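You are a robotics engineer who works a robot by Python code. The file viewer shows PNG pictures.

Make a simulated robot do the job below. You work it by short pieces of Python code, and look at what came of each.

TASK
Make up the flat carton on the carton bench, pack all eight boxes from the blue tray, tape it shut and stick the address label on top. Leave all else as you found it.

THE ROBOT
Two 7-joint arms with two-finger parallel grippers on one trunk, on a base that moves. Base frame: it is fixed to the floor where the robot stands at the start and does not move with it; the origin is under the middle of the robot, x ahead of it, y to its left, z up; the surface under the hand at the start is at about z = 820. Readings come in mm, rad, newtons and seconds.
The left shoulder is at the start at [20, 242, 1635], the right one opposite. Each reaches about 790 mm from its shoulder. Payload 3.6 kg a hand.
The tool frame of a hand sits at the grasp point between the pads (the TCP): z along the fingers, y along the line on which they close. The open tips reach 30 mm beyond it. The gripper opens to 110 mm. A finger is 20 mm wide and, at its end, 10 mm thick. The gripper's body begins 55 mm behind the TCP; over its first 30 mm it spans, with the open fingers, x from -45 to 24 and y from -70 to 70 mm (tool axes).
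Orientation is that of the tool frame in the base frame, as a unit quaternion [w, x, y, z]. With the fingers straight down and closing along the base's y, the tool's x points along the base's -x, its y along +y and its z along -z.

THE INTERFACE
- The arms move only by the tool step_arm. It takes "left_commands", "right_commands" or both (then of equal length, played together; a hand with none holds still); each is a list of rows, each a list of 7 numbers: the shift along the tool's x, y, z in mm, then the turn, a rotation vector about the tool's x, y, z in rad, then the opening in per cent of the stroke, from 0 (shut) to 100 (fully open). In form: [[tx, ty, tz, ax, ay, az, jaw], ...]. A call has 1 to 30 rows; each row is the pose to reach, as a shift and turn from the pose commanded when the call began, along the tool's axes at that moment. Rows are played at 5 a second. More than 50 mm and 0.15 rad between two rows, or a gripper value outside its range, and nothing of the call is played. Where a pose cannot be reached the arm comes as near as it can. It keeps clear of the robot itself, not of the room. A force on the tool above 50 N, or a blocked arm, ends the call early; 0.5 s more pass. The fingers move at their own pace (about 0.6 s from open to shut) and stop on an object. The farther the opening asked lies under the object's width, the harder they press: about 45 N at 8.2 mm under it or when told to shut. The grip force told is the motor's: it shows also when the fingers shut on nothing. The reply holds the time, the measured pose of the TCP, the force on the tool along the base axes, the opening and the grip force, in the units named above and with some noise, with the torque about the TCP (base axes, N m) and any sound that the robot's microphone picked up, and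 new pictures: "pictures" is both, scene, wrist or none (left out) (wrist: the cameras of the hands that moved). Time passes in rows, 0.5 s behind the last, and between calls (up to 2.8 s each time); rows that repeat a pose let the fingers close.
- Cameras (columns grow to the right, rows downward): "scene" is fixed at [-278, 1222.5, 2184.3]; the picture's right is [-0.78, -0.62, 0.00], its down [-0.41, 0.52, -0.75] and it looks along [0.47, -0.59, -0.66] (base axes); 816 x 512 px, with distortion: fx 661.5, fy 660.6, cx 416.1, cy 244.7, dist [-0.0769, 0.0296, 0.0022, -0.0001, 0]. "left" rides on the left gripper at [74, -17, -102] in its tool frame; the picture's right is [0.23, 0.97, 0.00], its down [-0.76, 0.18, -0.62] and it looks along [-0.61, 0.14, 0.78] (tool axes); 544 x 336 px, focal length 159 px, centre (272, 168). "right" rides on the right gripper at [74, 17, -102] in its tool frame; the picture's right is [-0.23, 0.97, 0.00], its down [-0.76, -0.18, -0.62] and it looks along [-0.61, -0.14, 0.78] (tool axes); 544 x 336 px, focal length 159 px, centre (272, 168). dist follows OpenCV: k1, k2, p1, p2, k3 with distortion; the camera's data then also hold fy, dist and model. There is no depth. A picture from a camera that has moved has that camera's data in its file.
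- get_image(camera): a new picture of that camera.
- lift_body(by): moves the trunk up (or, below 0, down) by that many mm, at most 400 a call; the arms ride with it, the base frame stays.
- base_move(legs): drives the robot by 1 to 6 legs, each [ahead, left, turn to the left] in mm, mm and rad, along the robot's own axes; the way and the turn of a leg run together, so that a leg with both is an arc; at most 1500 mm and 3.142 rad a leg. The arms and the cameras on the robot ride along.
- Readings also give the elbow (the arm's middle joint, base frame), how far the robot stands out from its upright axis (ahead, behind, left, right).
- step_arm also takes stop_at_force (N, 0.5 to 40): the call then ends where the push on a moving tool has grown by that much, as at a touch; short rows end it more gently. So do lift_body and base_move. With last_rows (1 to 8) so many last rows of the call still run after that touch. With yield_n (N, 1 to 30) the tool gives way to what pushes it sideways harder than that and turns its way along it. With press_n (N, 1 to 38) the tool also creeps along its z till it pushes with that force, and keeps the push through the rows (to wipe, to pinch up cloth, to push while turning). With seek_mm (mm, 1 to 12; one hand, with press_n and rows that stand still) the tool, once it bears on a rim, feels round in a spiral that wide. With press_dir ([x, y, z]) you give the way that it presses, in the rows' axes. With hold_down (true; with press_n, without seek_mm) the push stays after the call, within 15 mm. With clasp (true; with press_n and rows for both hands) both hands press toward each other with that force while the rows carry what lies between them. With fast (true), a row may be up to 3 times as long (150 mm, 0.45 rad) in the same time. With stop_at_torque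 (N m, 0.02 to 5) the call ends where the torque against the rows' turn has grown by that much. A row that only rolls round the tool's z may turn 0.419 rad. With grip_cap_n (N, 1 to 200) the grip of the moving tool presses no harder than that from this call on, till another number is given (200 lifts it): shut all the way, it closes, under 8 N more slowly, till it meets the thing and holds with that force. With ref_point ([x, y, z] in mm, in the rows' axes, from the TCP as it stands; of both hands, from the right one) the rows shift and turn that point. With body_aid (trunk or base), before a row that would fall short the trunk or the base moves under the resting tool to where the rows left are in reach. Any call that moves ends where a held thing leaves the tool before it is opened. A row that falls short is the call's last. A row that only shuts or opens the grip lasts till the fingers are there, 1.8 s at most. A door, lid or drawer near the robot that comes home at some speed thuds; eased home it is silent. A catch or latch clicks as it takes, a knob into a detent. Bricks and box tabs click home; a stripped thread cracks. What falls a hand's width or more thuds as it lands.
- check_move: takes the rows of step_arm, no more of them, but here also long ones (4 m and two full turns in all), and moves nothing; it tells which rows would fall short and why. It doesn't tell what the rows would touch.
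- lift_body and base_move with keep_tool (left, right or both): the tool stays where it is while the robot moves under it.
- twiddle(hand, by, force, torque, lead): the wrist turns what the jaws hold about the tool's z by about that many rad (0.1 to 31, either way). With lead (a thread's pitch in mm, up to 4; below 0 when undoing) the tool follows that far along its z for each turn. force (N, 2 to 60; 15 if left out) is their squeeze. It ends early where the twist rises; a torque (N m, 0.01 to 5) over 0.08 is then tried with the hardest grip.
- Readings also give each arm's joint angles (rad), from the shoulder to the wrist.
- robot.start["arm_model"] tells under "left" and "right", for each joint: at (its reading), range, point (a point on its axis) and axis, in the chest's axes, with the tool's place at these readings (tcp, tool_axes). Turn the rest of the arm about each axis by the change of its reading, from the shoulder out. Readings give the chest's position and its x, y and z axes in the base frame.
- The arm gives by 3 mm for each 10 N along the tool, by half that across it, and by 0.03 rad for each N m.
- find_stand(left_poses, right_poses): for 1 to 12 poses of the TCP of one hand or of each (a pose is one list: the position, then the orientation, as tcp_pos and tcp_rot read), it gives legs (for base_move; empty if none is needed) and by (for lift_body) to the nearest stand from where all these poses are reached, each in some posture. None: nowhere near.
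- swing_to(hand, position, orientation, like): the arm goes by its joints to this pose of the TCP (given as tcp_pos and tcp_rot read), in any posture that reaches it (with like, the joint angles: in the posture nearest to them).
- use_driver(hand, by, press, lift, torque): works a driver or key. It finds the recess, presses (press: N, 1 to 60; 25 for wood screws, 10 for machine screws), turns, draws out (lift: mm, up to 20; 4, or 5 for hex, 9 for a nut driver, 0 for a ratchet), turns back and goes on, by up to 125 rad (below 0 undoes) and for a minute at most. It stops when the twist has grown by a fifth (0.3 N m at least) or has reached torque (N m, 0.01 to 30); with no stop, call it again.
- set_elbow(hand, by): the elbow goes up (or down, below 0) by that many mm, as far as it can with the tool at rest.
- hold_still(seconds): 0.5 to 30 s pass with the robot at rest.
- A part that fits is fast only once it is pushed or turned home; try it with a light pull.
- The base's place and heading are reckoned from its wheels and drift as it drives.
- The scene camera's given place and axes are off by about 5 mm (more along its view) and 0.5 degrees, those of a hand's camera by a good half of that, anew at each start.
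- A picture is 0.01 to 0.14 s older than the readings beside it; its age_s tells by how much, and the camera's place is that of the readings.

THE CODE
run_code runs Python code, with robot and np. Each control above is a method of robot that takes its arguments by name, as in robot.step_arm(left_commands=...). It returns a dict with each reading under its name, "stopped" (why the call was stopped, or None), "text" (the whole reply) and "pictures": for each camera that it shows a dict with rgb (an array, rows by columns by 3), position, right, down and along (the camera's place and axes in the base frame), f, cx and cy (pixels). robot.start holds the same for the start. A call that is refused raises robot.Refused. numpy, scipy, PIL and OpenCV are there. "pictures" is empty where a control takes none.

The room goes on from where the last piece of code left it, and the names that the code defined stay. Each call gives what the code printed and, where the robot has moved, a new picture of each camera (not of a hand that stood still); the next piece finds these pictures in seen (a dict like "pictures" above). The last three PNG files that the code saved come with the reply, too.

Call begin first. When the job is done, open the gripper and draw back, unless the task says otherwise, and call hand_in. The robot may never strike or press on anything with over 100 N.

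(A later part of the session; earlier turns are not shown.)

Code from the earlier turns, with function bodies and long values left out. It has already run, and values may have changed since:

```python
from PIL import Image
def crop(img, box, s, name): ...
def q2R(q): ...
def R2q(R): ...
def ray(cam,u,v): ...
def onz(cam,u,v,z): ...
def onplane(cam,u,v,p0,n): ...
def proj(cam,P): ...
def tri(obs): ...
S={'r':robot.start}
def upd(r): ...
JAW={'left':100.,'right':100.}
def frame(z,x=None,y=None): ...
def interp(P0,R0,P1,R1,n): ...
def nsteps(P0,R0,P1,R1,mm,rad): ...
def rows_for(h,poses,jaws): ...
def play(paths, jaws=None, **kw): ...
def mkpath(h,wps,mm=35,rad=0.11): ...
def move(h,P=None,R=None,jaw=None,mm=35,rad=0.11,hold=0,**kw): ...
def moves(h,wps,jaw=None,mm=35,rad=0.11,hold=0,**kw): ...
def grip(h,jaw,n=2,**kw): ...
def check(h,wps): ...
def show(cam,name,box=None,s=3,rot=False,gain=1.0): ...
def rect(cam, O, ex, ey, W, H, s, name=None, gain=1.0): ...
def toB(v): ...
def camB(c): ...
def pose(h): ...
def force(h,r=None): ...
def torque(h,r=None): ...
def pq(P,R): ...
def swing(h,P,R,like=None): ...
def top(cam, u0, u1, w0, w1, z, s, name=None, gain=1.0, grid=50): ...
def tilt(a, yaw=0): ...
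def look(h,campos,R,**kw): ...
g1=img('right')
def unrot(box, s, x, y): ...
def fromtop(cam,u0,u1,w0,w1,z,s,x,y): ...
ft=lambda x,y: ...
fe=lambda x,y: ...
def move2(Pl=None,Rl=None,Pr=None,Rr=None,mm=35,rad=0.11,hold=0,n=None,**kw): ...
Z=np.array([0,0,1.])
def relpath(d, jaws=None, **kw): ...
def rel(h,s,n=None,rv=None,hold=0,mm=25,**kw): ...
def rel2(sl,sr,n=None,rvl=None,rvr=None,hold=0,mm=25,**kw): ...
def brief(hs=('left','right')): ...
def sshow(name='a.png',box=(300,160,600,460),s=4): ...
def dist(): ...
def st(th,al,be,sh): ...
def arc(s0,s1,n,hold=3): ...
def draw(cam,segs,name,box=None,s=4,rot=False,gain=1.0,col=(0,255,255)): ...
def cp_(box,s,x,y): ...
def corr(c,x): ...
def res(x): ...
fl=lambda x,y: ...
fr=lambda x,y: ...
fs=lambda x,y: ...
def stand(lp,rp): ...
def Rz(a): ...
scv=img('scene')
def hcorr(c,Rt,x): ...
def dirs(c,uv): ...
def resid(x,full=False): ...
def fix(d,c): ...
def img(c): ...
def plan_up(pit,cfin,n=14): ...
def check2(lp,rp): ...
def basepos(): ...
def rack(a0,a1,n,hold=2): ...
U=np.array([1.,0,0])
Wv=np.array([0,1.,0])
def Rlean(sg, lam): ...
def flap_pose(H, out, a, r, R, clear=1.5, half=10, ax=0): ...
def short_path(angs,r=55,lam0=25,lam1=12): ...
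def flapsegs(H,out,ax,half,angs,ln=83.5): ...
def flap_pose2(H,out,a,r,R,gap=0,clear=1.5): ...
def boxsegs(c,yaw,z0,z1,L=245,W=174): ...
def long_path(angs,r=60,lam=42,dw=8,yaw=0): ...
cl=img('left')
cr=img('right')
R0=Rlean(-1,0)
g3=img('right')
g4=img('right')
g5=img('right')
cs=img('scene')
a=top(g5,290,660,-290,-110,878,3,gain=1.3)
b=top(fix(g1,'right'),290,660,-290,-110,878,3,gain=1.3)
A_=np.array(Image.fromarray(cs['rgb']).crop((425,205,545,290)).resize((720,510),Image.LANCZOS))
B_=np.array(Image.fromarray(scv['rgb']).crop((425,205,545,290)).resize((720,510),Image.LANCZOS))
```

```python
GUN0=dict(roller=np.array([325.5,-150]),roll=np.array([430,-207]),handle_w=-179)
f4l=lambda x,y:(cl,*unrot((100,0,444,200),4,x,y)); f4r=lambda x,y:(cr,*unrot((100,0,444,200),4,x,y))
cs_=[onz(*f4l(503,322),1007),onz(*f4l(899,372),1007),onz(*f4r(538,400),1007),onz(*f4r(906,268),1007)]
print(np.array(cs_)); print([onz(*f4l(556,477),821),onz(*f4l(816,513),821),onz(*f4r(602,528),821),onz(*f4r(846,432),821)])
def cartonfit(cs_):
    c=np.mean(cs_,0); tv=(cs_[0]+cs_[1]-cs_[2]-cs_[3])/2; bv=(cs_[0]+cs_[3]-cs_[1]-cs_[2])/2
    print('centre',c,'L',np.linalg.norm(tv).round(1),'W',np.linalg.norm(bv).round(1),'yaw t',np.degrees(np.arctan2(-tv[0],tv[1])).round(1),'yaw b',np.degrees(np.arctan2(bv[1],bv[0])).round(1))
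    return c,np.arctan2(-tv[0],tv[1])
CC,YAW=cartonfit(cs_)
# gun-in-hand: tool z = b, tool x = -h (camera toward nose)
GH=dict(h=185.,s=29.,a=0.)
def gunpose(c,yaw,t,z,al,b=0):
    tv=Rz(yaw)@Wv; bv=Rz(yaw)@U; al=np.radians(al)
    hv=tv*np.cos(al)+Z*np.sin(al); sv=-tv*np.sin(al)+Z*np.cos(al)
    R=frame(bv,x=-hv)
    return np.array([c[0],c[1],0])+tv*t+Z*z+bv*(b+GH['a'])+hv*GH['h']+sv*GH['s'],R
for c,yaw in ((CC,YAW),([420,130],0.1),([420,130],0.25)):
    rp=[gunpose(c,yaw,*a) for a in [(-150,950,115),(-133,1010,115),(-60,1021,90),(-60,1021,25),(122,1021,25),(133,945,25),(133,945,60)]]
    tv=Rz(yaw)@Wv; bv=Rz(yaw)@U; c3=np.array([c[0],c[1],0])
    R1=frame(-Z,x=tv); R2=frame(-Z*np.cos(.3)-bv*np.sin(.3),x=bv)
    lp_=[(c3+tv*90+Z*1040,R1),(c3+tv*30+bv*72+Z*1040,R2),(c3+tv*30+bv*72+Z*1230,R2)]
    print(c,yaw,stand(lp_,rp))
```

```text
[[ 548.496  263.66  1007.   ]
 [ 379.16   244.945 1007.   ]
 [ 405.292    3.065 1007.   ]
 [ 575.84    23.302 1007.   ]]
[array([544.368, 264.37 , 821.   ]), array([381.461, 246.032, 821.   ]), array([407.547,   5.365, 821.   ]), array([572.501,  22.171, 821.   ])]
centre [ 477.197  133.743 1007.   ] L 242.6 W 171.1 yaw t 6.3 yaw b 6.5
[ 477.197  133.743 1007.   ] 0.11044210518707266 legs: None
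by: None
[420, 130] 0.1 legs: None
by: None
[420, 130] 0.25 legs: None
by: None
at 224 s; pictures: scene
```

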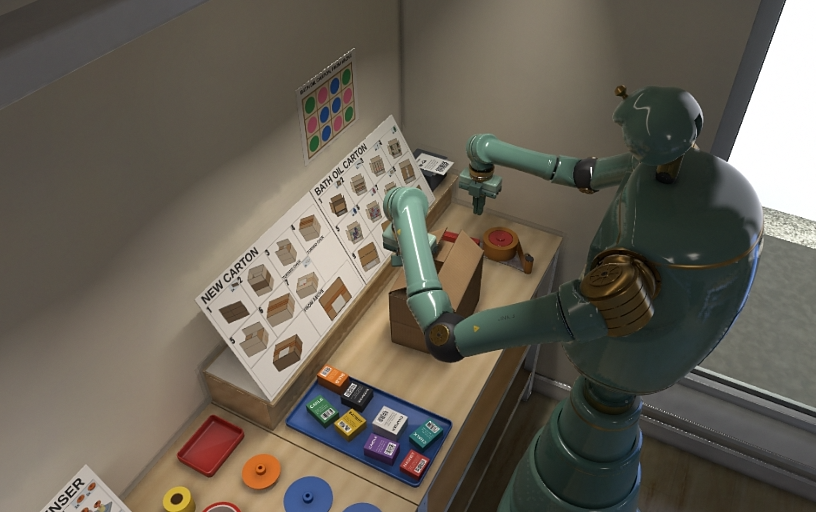

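```python
c,yaw=CC,YAW
A_=[(-150,950,115),(-133,1010,115),(-60,1021,90),(-60,1021,25),(50,1021,25),(122,1021,25),(133,945,25),(133,945,60)]
for a in A_:
    print(a,gunpose(c,yaw,*a)[0].round(0),stand(None,[gunpose(c,yaw,*a)]).replace('\n',' '))
print('all R',stand(None,[gunpose(c,yaw,*a) for a in A_]).replace('\n',' '))
tv=Rz(yaw)@Wv; bv=Rz(yaw)@U; c3=np.array([c[0],c[1],0])
R1=frame(-Z,x=tv); R2=frame(-Z*np.cos(.3)-bv*np.sin(.3),x=bv)
for q in [(c3+tv*90+Z*1040,R1),(c3+tv*30+bv*72+Z*1040,R2),(c3+tv*30+bv*72+Z*1230,R2)]:
    print(q[0].round(0),stand([q],None).replace('\n',' '))
print(basepos())
```

```text
(-150, 950, 115) [ 505. -119. 1105.] legs: [] by: 0.0
(-133, 1010, 115) [ 503. -102. 1165.] legs: [] by: 0.0
(-60, 1021, 90) [ 487.   45. 1206.] legs: [] by: 0.0
(-60, 1021, 25) [ 467.  229. 1125.] legs: [] by: 0.0
(50, 1021, 25) [ 455.  338. 1125.] legs: [] by: -100.0
(122, 1021, 25) [ 447.  409. 1125.] legs: [[0.0, 75.0, 0.0]] by: -100.0
(133, 945, 25) [ 445.  420. 1049.] legs: [[0.0, 150.0, 0.0]] by: -100.0
(133, 945, 60) [ 455.  333. 1120.] legs: [] by: -100.0
all R legs: [[0.0, 150.0, 0.0]] by: -100.0
[ 467.  223. 1040.] legs: [] by: -100.0
[ 545.  171. 1040.] legs: [[0.0, 0.0, -0.524]] by: -200.0
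[ 545.  171. 1230.] legs: [[0.0, -75.0, 0.0], [0.0, 0.0, -0.524]] by: 0.0
(array([-18.2, 184.3]), 0.0, array([  -8.,  179., 1393.]))
at 224 s; pictures: scene
```

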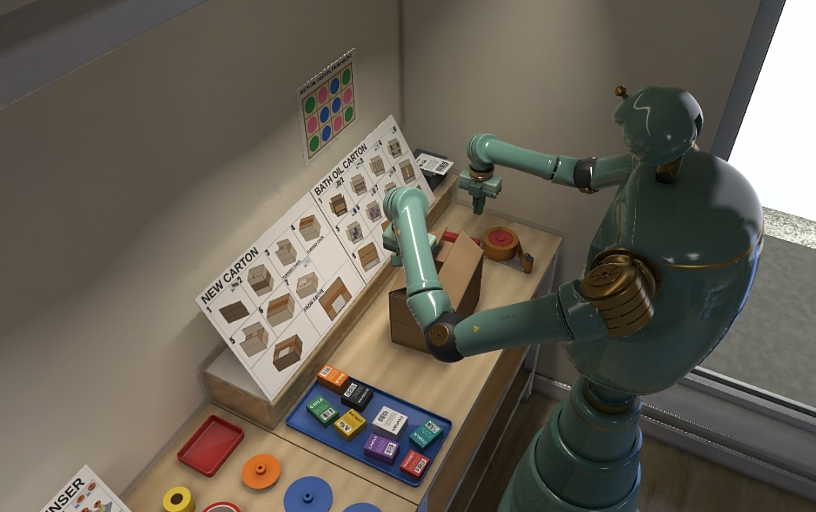

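```python
def cfr(yaw): return Rz(yaw)@Wv, Rz(yaw)@U
def clasp_poses(c,yaw,ztip,off,lam=20):
    tv,bv=cfr(yaw); out={}
    for h,sg in (('left',1),('right',-1)):
        R=Rz(yaw)@Rlean(sg,np.radians(lam))
        e=np.array([c[0],c[1],0])+tv*sg*(122.5+off)+Z*ztip
        out[h]=(e-R@np.array([-10,0,30.]),R)
    return out
cN=np.array([432,75.]); yN=np.radians(43)
a0=clasp_poses(CC,YAW,975,15); a1=clasp_poses(CC,YAW,975,-2)
path={'left':[],'right':[]}
for k in range(1,13):
    q=clasp_poses(CC[:2]+(cN-CC[:2])*k/12,YAW+(yN-YAW)*k/12,985,-2.5)
    for h in path: path[h].append(q[h])
JAW['left']=JAW['right']=50
print(check2([(a0['left'][0]+Z*100,a0['left'][1]),a0['left']]+path['left'],[(a0['right'][0]+Z*100,a0['right'][1]),a0['right']]+path['right']))
print(path['left'][-1][0],path['right'][-1][0])
```

```text
every row is in reach
[ 336.754  177.139 1009.771] [ 527.246  -27.139 1009.771]
at 224 s; pictures: scene
```

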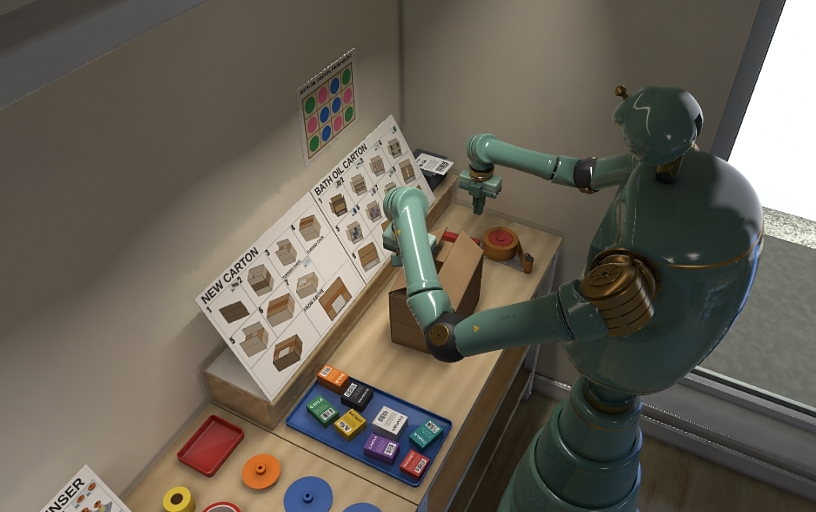

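```python
cN=np.array([432,100.])
def holdpose(c,yaw,t,b,ztop,lt=35,lb=22):
    tv,bv=cfr(yaw); zt=-(Z+tv*np.tan(np.radians(lt))+bv*np.tan(np.radians(lb))); R=frame(zt,x=bv)
    tip=np.array([c[0],c[1],0])+tv*t+bv*b+Z*(ztop+10*abs(R[2,0])+10*abs(R[2,1]))
    return tip-30*R[:,2],R
tv,bv=cfr(yN); c3=np.array([*cN,0])
A1=[(-150,950,103),(-133,1010,103),(-30,1021,90)]; A2=[(-30,1021,90),(122,1021,35),(133,945,35),(133,945,60)]
s1=(c3+tv*90+Z*1040,frame(-Z*np.cos(.3)-tv*np.sin(.3),x=tv))
print(stand([s1],[gunpose(cN,yN,*a) for a in A1]).replace('\n',' '))
print(stand([holdpose(cN,yN,60,62,1010)],[gunpose(cN,yN,*a) for a in A2]).replace('\n',' '))
print(stand([s1,holdpose(cN,yN,60,62,1010)],[gunpose(cN,yN,*a) for a in A1+A2]).replace('\n',' '))
```

```text
legs: [] by: -100.0
legs: [[-75.0, 0.0, 0.0], [0.0, 0.0, -0.262]] by: 0.0
legs: [[-150.0, -150.0, 0.0]] by: -400.0
at 224 s; pictures: scene
```

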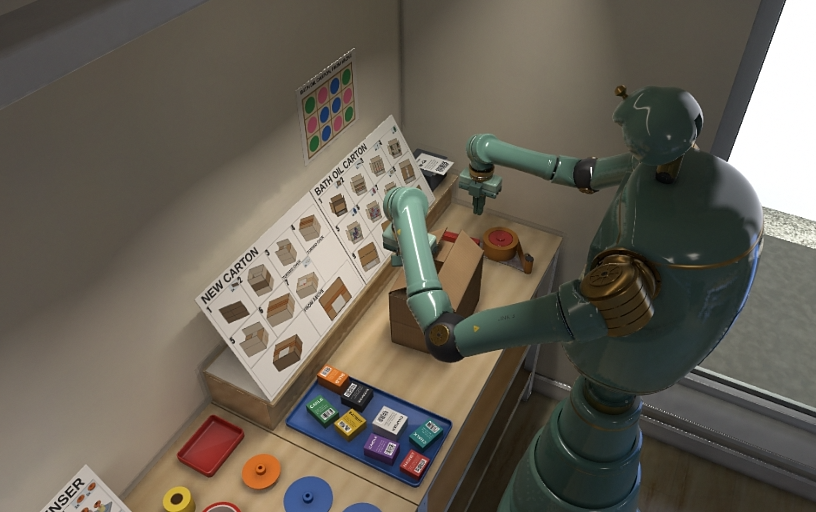

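```python
path={'left':[],'right':[]}
for k in range(1,15):
    q=clasp_poses(CC[:2]+(cN-CC[:2])*k/14,YAW+(yN-YAW)*k/14,985,-2.5)
    for h in path: path[h].append(q[h])
move2(a0['left'][0]+Z*110,a0['left'][1],a0['right'][0]+Z*110,a0['right'][1])
move2(*a0['left'],*a0['right'],hold=1); brief()
move2(*a1['left'],*a1['right'],n=6,hold=2); brief()
cs=sshow('a.png')
```

```text
left [ 461.5  291.8 1000.1] z [ 0.04 -0.34 -0.94] x [-0.1   0.93 -0.34] F [0.  0.  0.5] T [0.   0.01 0.  ] gap 54.9 gf 0.1 elb [ 191.  479. 1143.]
right [498.8 -20.  997.9] z [-0.04  0.34 -0.94] x [ 0.1  -0.93 -0.34] F [-0.  -0.1 -0.3] T [ 0.02 -0.01 -0.01] gap 55.2 gf 0.1 elb [ 226. -145. 1171.]
left [459.9 273.9 999.2] z [ 0.03 -0.33 -0.94] x [-0.1   0.94 -0.33] F [-0.8  6.8  0.3] T [ 0.2  -0.03 -0.03] gap 55.0 gf 0.2 elb [ 195.  467. 1144.]
right [ 492.8  -10.1 1000.6] z [-0.03  0.33 -0.94] x [ 0.1  -0.94 -0.33] F [ 1.2 -6.6 -0.1] T [-0.15  0.02 -0.02] gap 55.2 gf 0.0 elb [ 214. -138. 1169.]
at 229 s; pictures: scene, right, left, a.png
```

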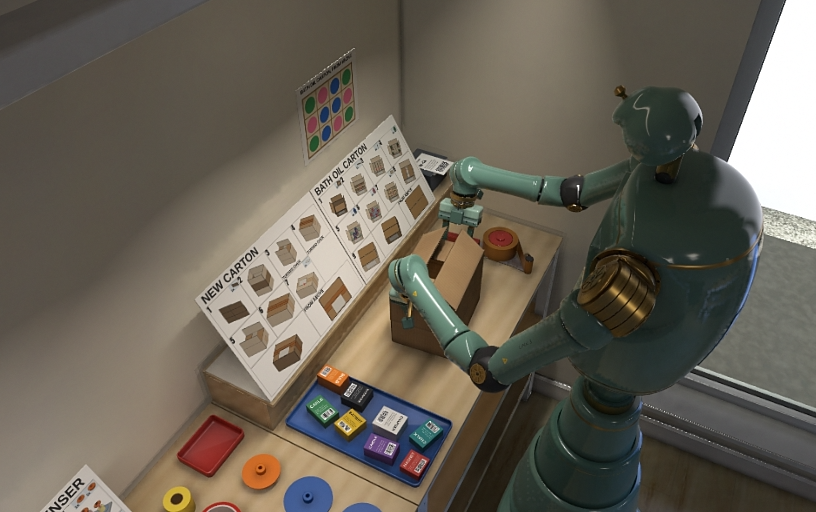

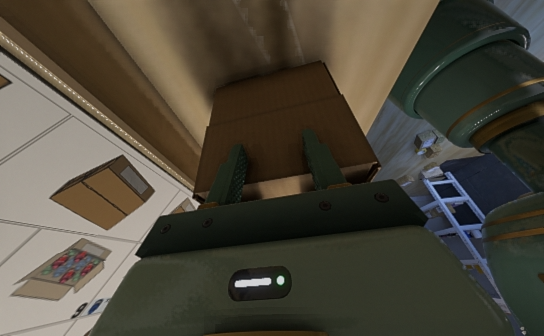

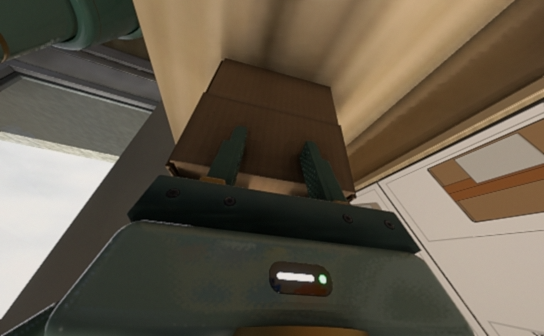

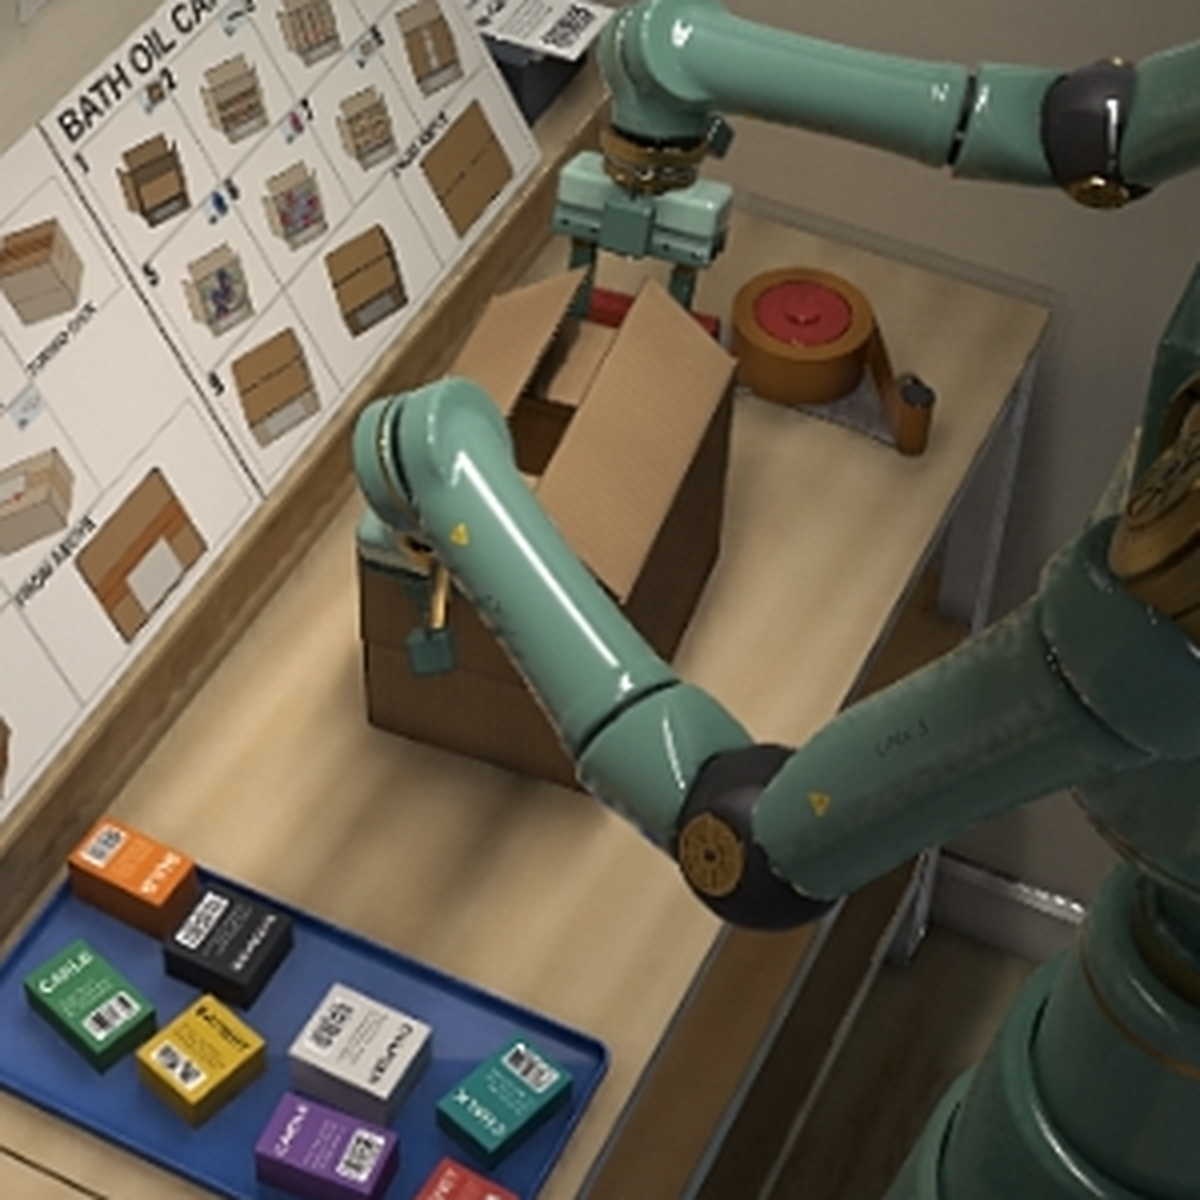

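```python
def carry(c0,steps,**kw):
    # steps: list of (new centre, rotation matrix) ; rigid motion of both hands
    c0=np.array(c0,float); pa={}
    for h in ('left','right'):
        P,R=pose(h); pa[h]=[(np.array(c)+Rk@(P-c0),Rk@R) for c,Rk in steps]
    return play(pa,**kw)
mid=(pose('left')[0]+pose('right')[0])/2; print(mid)
tgt=np.array([*cN,mid[2]+10])
st_=[(mid+Z*5,np.eye(3)),(mid+Z*10,np.eye(3))]+[(mid+Z*10+(tgt-mid-Z*10)*k/14,Rz((yN-YAW)*k/14)) for k in range(1,15)]
carry(mid,st_); brief()
rel2([0,0,-10.5],[0,0,-10.5],n=5,hold=2); brief()
tv,bv=cfr(yN)
rel2(tv*18,-tv*18,n=4)
rel2(tv*20+Z*150,-tv*5+Z*150,hold=1); brief()
cl=img('left');cr=img('right'); cs=sshow('c.png',(360,210,540,370),6)
sg_=boxsegs(cN,yN,820,1007,243,171)
draw(cl,sg_,'a.png',(100,0,444,200),4,rot=True,gain=1.3);draw(cr,sg_,'b.png',(100,0,444,200),4,rot=True,gain=1.3)
```

```text
[476.374 131.886 999.9  ]
left [ 334.4  203.4 1010.2] z [ 0.22 -0.24 -0.95] x [-0.64  0.69 -0.32] F [-5.3  7.3  0.5] T [0.23 0.15 0.03] gap 54.9 gf 0.0 elb [  90.  433. 1088.]
right [ 530.2   -4.6 1011.6] z [-0.23  0.25 -0.94] x [ 0.64 -0.69 -0.34] F [ 5.9 -6.7 -0.1] T [-0.18 -0.14  0.03] gap 55.2 gf 0.0 elb [ 291.  -78. 1249.]
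left [333.1 203.1 999.7] z [ 0.22 -0.25 -0.94] x [-0.64  0.69 -0.33] F [-2.7  3.9 -0.5] T [0.06 0.08 0.05] gap 54.9 gf 0.2 elb [  91.  436. 1093.]
right [ 531.3   -3.6 1001. ] z [-0.23  0.25 -0.94] x [ 0.64 -0.69 -0.34] F [ 3.5 -5.6 -0.1] T [-0.08 -0.11  0.01] gap 55.2 gf 0.2 elb [ 297.  -70. 1263.]
left [ 313.1  222.7 1150.9] z [ 0.23 -0.25 -0.94] x [-0.64  0.69 -0.34] F [-0.5  0.5  0. ] T [-0.03  0.03 -0.01] gap 54.9 gf 0.1 elb [ 191.  479. 1143.]
right [ 536.5  -10.  1150.5] z [-0.23  0.26 -0.94] x [ 0.64 -0.69 -0.34] F [ 0.8 -0.4  0.3] T [ 0.02 -0.   -0.02] gap 55.2 gf 0.0 elb [ 301. -118. 1276.]
at 237 s; pictures: scene, right, left, c.png, a.png, b.png
```

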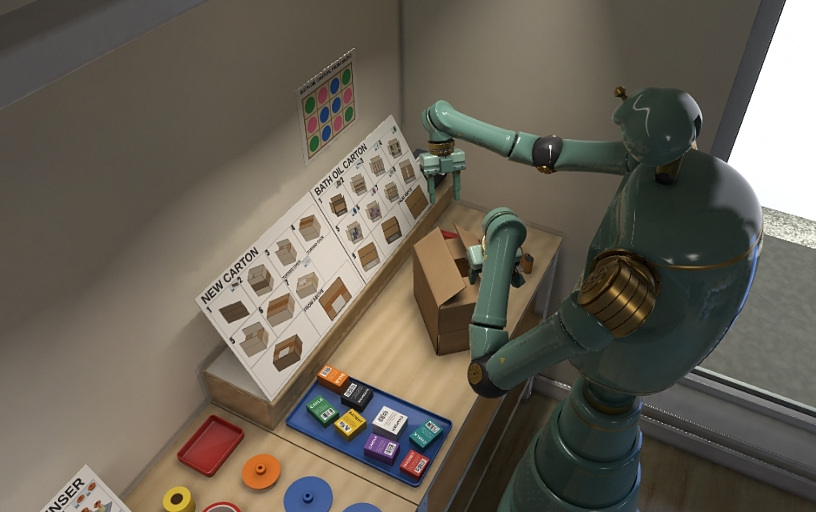

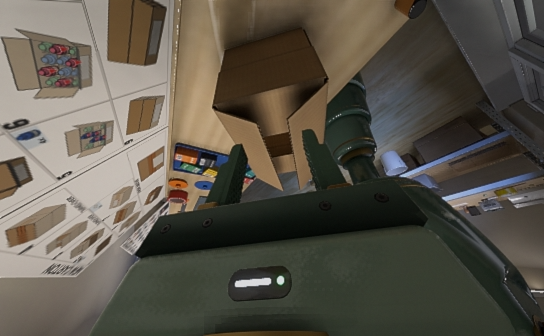

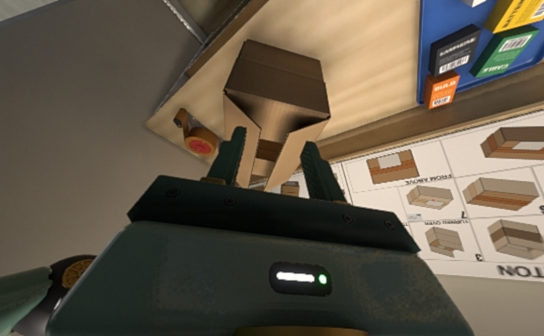

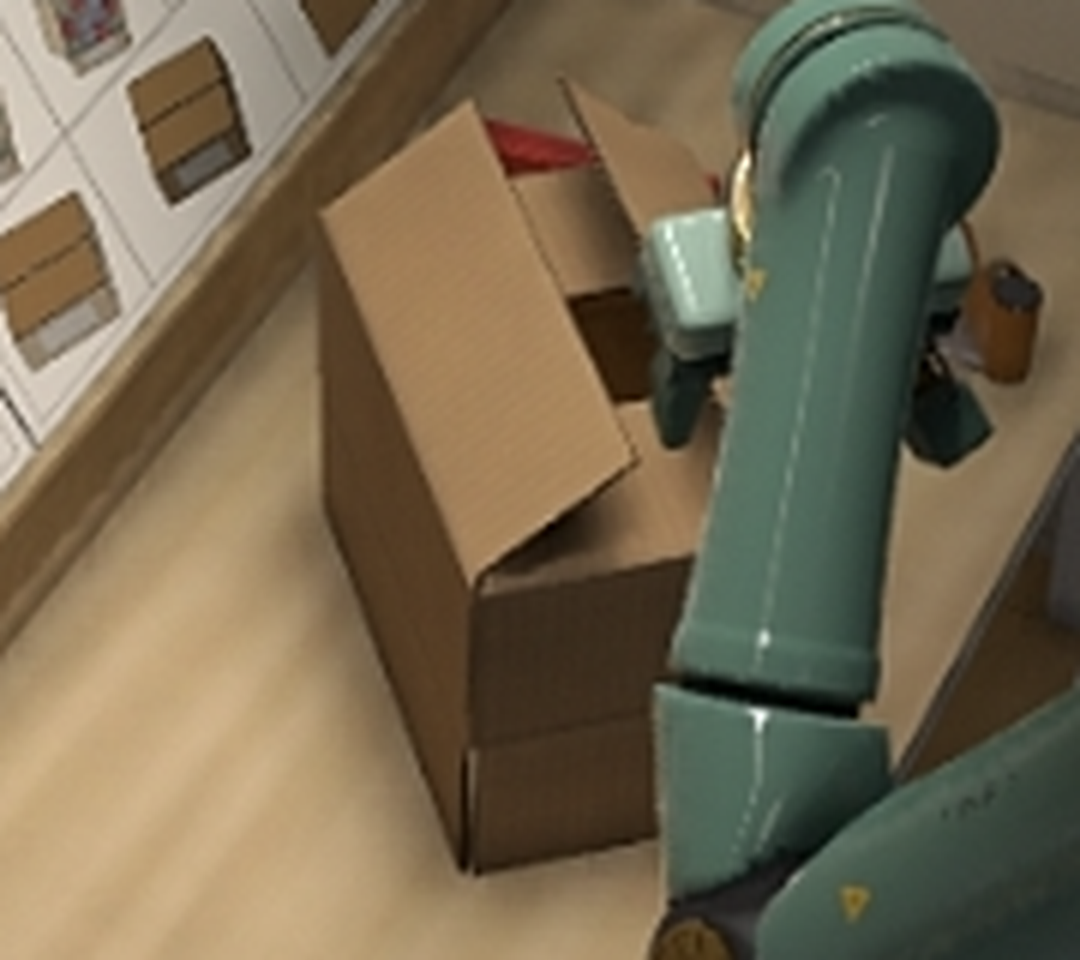

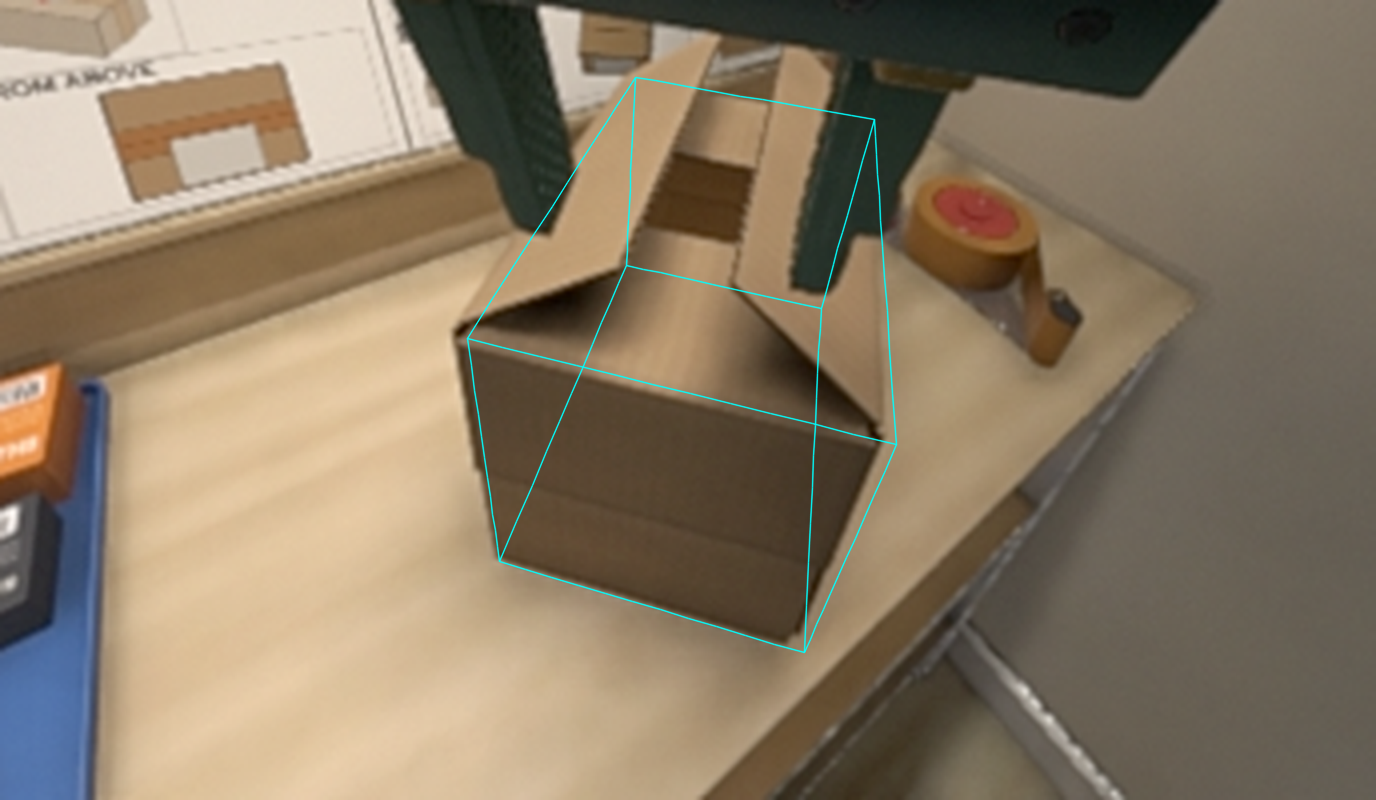

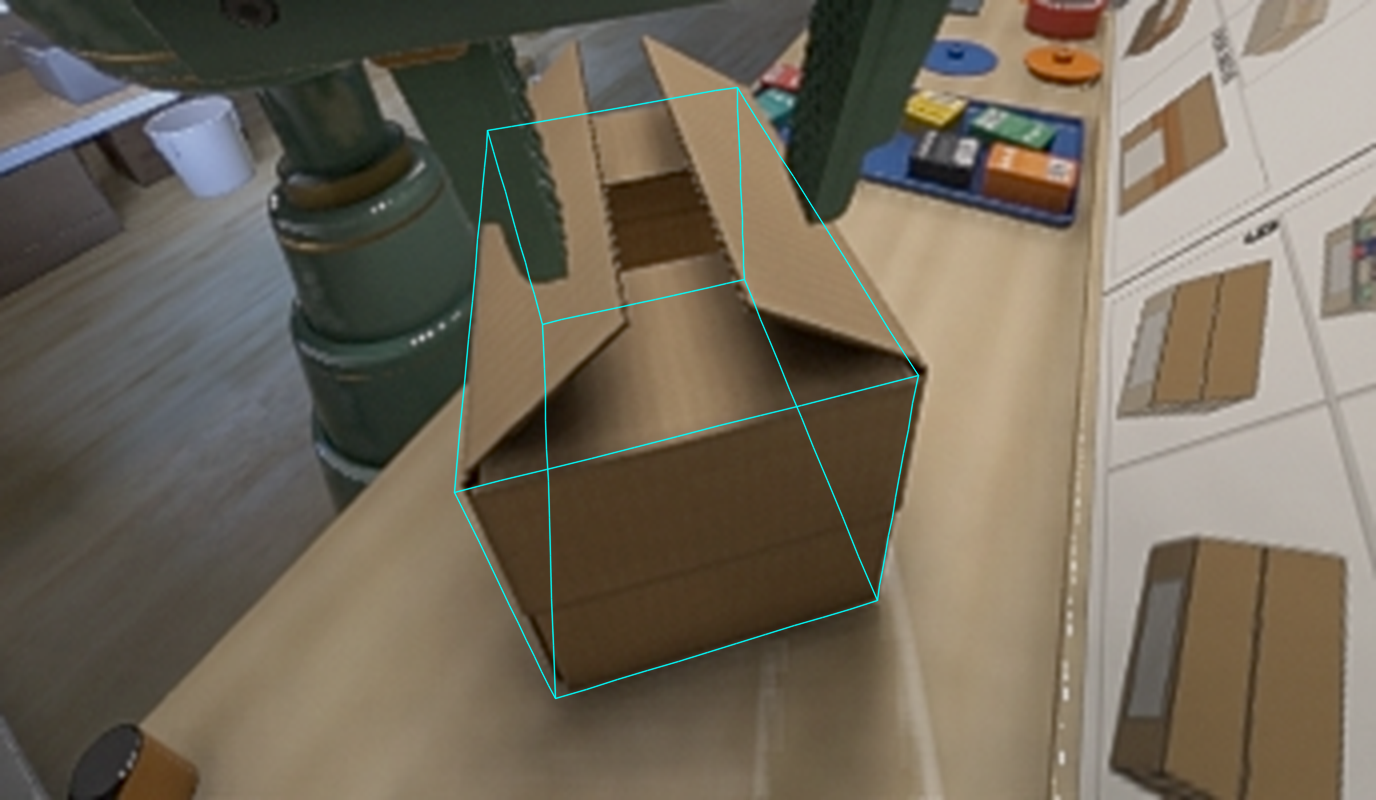

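```python
CC,YAW=cartonfit([onz(*f4l(457,331),1007),onz(*f4l(882,433),1007),onz(*f4r(462,487),1007),onz(*f4r(927,370),1007)])
move('left',[340,330,1180])
upd(robot.lift_body(by=-90,keep_tool='both')); print(basepos())
hv=np.array([np.cos(.106),np.sin(.106),0]); Rg=frame(-Z,x=-hv)
JAW['right']=45
moves('right',[([512,-100,1130],None),([512.5,-175.3,1030],Rg)],hold=1); brief('right')
g6=img('right')
move('right',[512.5,-175.3,935],Rg,hold=1); brief('right')
g7=img('right')
show(g6,'a.png',(130,0,400,200),5,rot=True,gain=1.3);show(g7,'b.png',(130,0,400,200),5,rot=True,gain=1.3)
```

```text
centre [ 435.739  102.457 1007.   ] L 238.8 W 172.3 yaw t 42.5 yaw b 43.2
(array([-18.2, 184.3]), 0.0, array([   4.,  178., 1304.]))
right [ 512.4 -175.7 1029.7] z [-0. -0. -1.] x [-0.99 -0.11  0.  ] F [0.5 0.3 0.5] T [-0.01  0.02 -0.02] gap 49.2 gf 0.1 elb [ 243. -278. 1229.]
right [ 511.6 -175.   934.6] z [ 0. -0. -1.] x [-0.99 -0.1  -0.  ] F [-0.2  0.7 -0.5] T [-0.   -0.01 -0.02] gap 49.2 gf 0.0 elb [ 241. -258. 1183.]
at 246 s; pictures: scene, right, left, a.png, b.png
```

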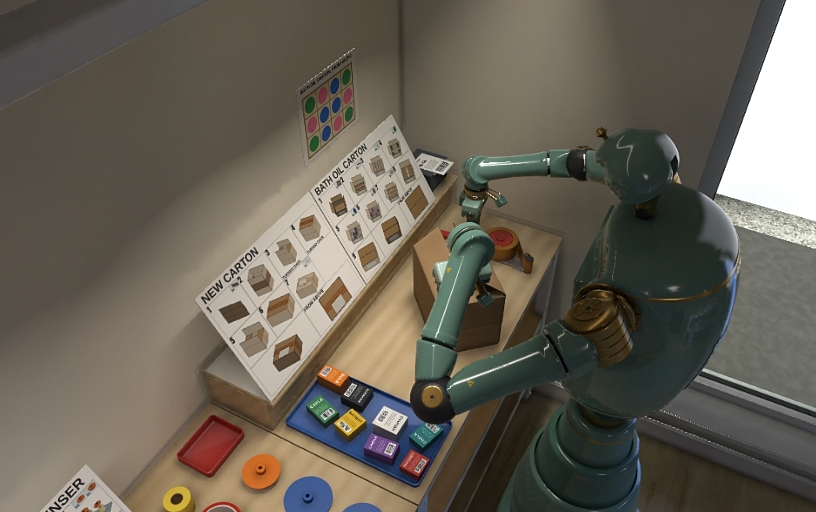

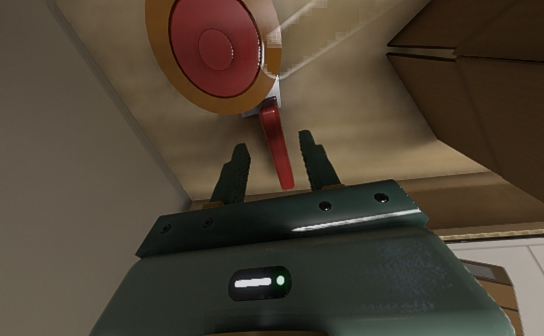

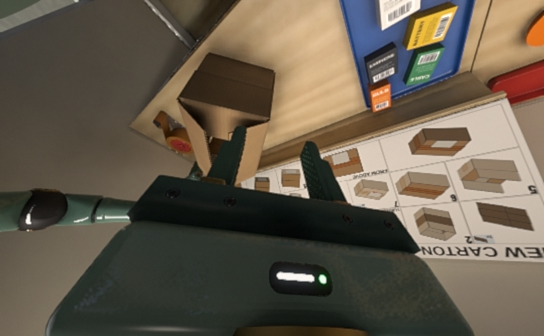

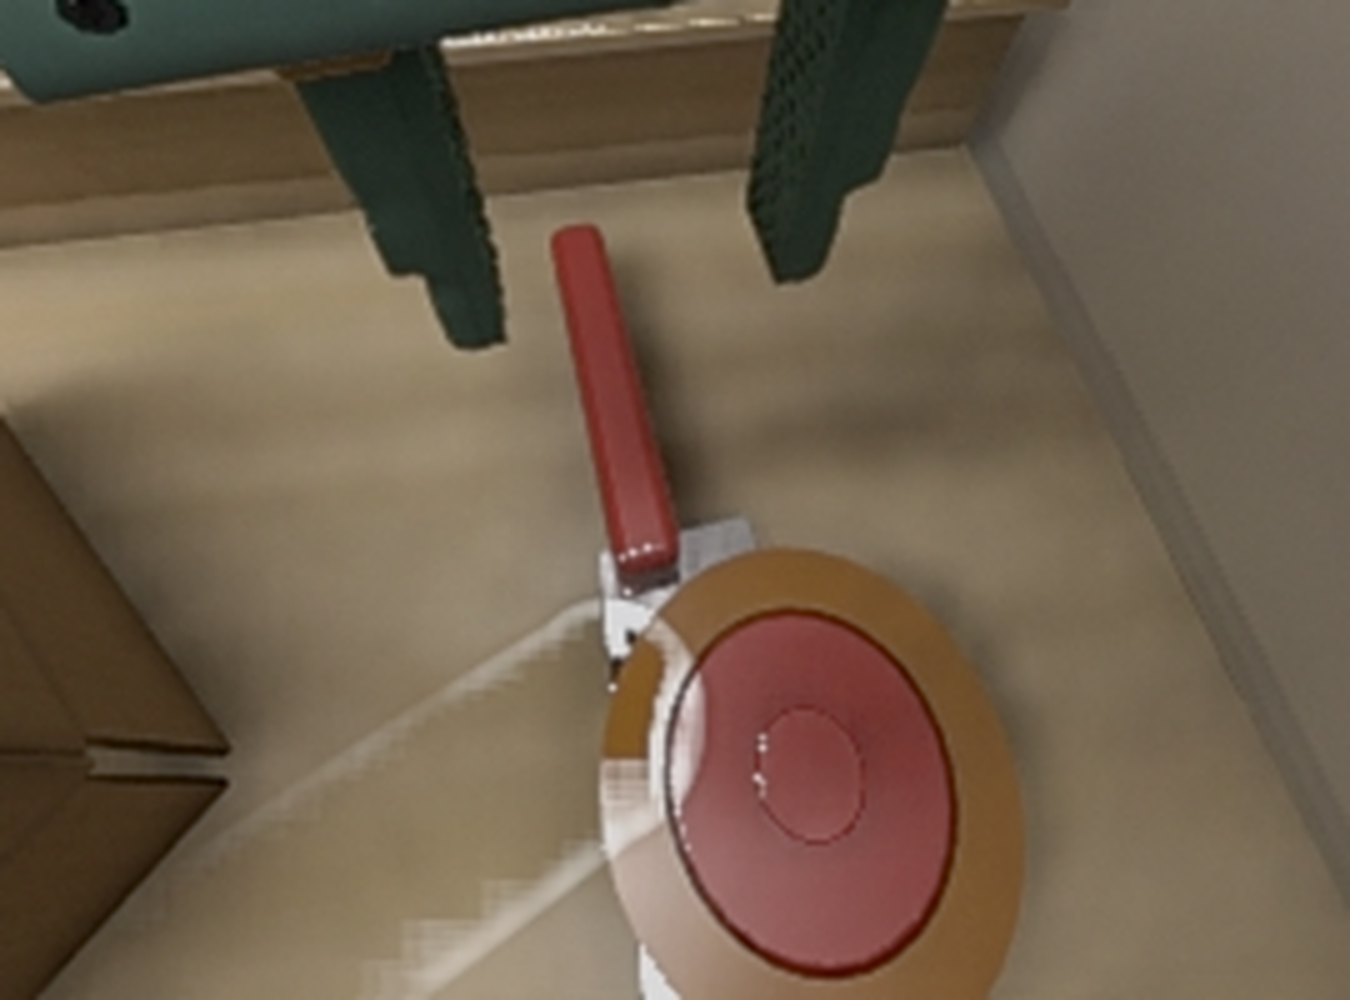

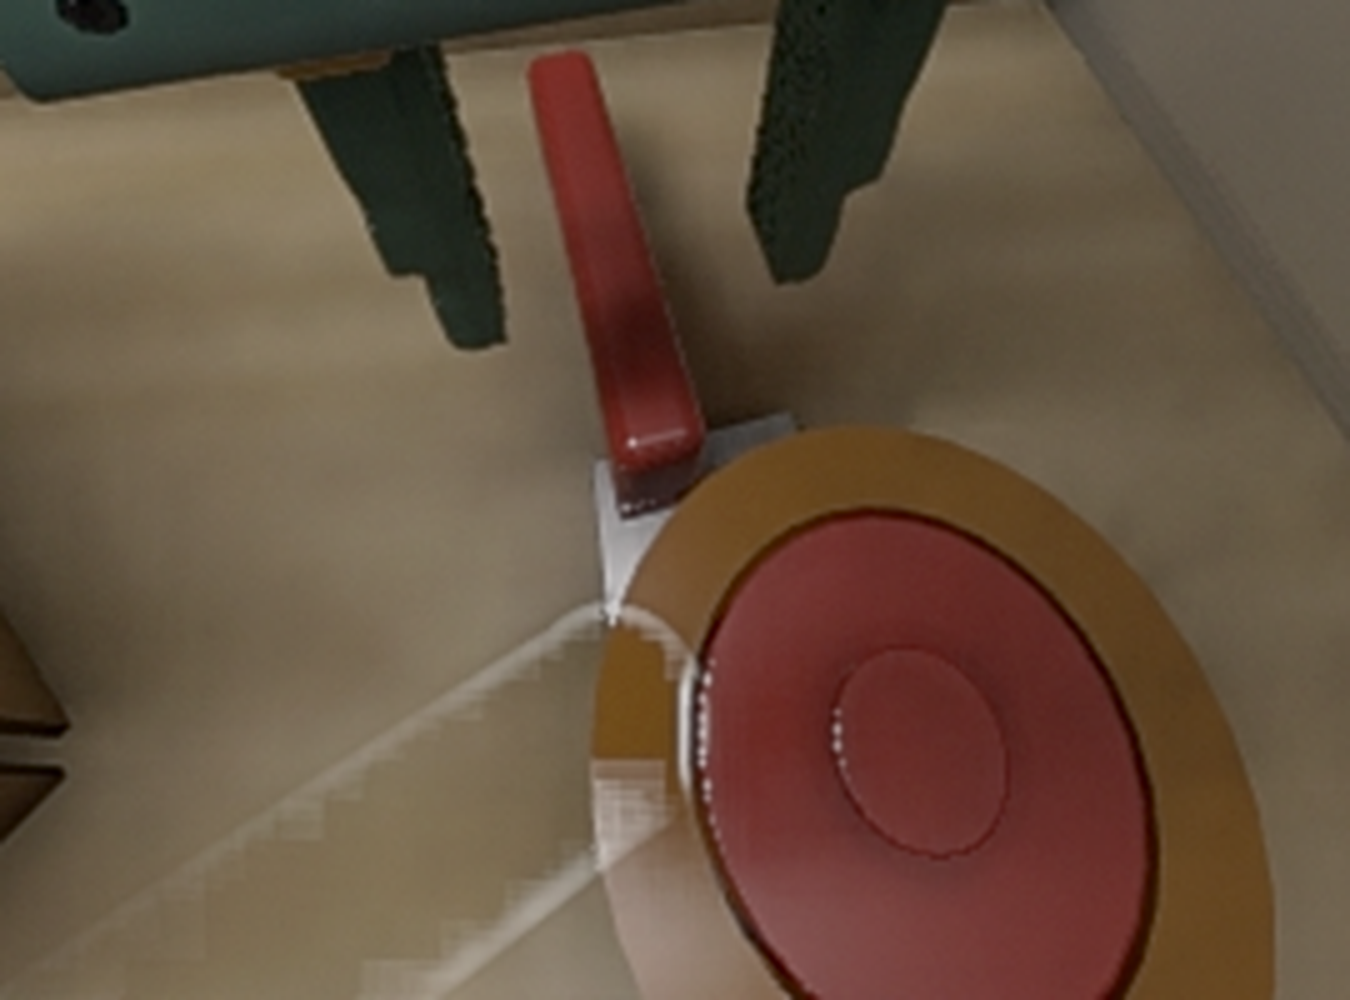

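```python
bx=(130,0,400,200)
e_far=tri([(g6,*unrot(bx,5,575,228)),(g7,*unrot(bx,5,558,54))]); e_near=tri([(g6,*unrot(bx,5,648,560)),(g7,*unrot(bx,5,660,455))])
print(e_far,e_near); 
d=e_far[0]-e_near[0]; print(np.degrees(np.arctan2(d[1],d[0])))
print('roll hub',tri([(g6,*unrot(bx,5,810,775)),(g7,*unrot(bx,5,921,752))]))
gp=e_near[0]+d/np.linalg.norm(d)*25; gp[2]=854; print(gp)
move('right',gp+Z*25,Rg,hold=1)
move('right',gp,Rg,mm=8,hold=2); brief('right')
GUNPICK=pose('right')
grip('right',0,n=4,grip_cap_n=200); brief('right')
rel('right',[0,0,25],n=4,hold=4); brief('right')
c=img('right'); show(c,'a.png',(130,0,400,200),4,rot=True,gain=1.3)
```

```text
(array([ 615.44 , -163.607,  861.706]), [0.3, 0.3]) (array([ 492.756, -177.877,  848.129]), [0.5, 0.5])
6.6345359170933795
roll hub (array([ 432.122, -210.303,  879.343]), [0.7, 0.7])
[ 517.44  -175.006  854.   ]
right [ 520.1 -177.1  853.3] z [ 0.  0. -1.] x [-0.99 -0.11 -0.  ] F [-0.2  0.  -0.4] T [0.02 0.03 0.01] gap 49.2 gf 0.1 elb [ 253. -216. 1146.]
right [ 520.2 -177.3  853.8] z [ 0. -0. -1.] x [-0.99 -0.11 -0.  ] F [0.5 0.6 2.2] T [ 0.03 -0.3   0.02] gap 21.9 gf 44.9 elb [ 253. -216. 1146.]
right [ 521.1 -178.1  877.9] z [ 0. -0. -1.] x [-0.99 -0.11 -0.  ] F [-0.2  0.1 -3.3] T [ 0.13 -0.34 -0.03] gap 21.9 gf 44.7 elb [ 251. -231. 1158.]
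at 252 s; pictures: scene, right, a.png
```

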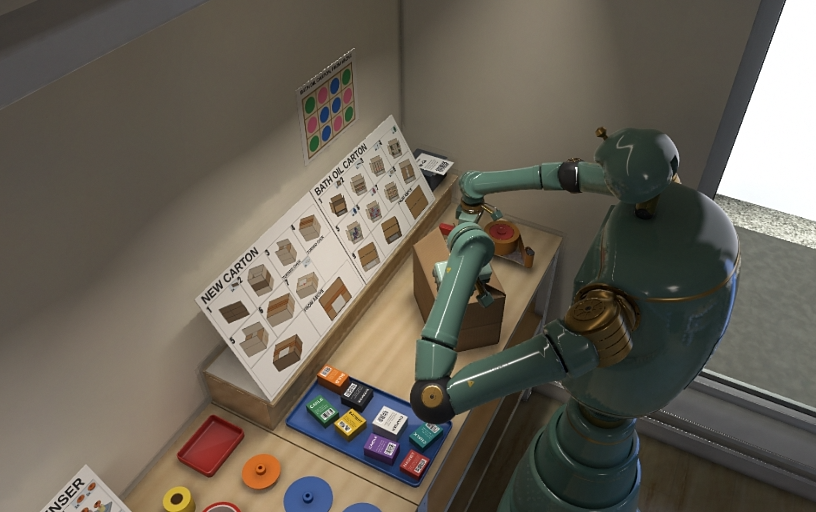

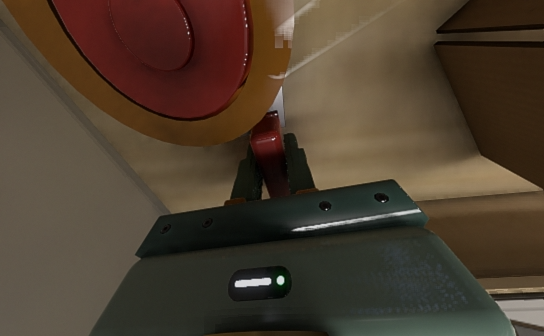

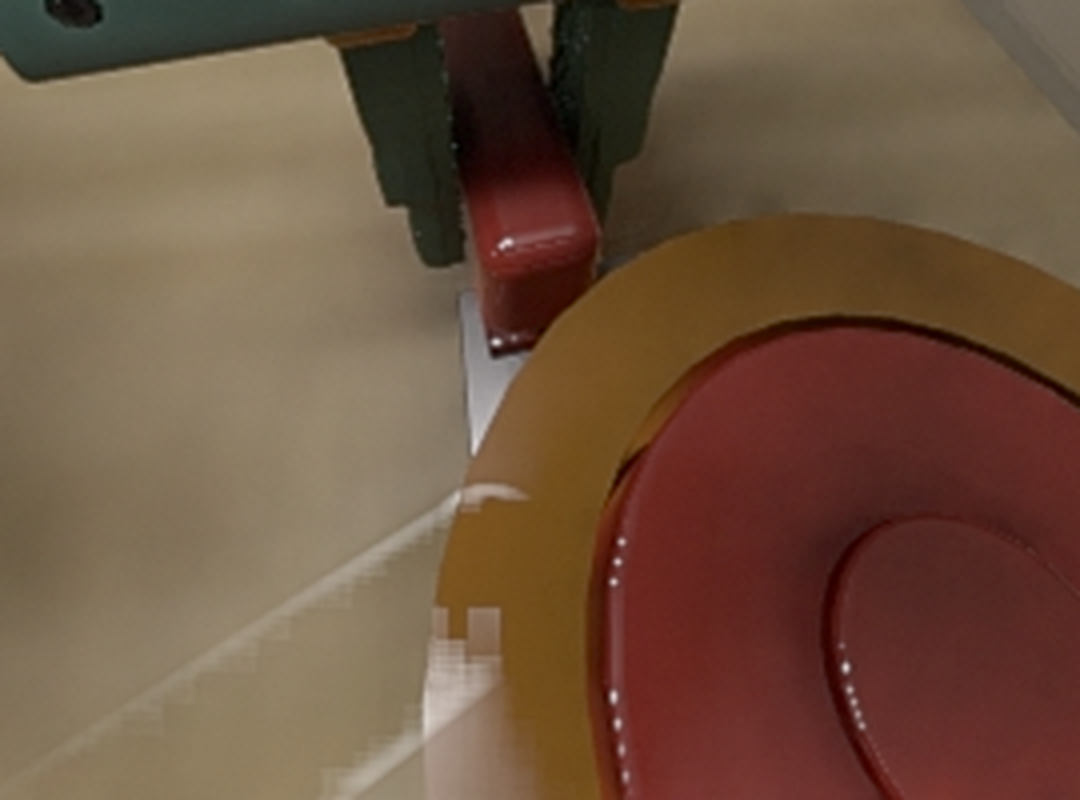

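```python
tv,bv=cfr(YAW)
Rt=gunpose(CC,YAW,0,0,95)[1]
wp=[([520,-170,1030],Rg),([545,-120,1140],Rt)]
print(check('right',wp))
pa=mkpath('right',wp)
k=len(pa)*2//3
play({'right':pa[:k]}); brief('right')
play({'right':pa[k:]+pa[-1:]*2}); brief('right'); print(S['r']['right_joint angles'])
c=img('right'); show(c,'a.png',(130,0,400,200),4,rot=True,gain=1.3); cs=sshow('b.png',(360,120,600,360),5)
```

```text
every row is in reach
right [ 534.9 -142.5 1090. ] z [ 0.62  0.41 -0.67] x [-0.67 -0.16 -0.72] F [-0.3 -0.9 -4.2] T [ 0.16 -0.16 -0.01] gap 21.9 gf 45.2 elb [ 148. -334. 1208.]
    ['the right forearm leant on something, up to 12 N']
STOPPED: stopped in row 2 (right hand): the arm was blocked; the commanded pose is now the measured one
right [ 536.2 -138.  1093.1] z [ 0.65  0.44 -0.63] x [-0.63 -0.15 -0.76] F [ 0.3 -0.1 -4.7] T [ 0.13 -0.19 -0.02] gap 21.9 gf 45.2 elb [ 150. -337. 1207.]
    ['the right forearm leant on something, up to 23 N', 'stops so far: 1']
[0.826, 1.134, -0.817, 1.763, 1.607, -0.852, 0.302]
at 255 s; pictures: scene, right, a.png, b.png
```

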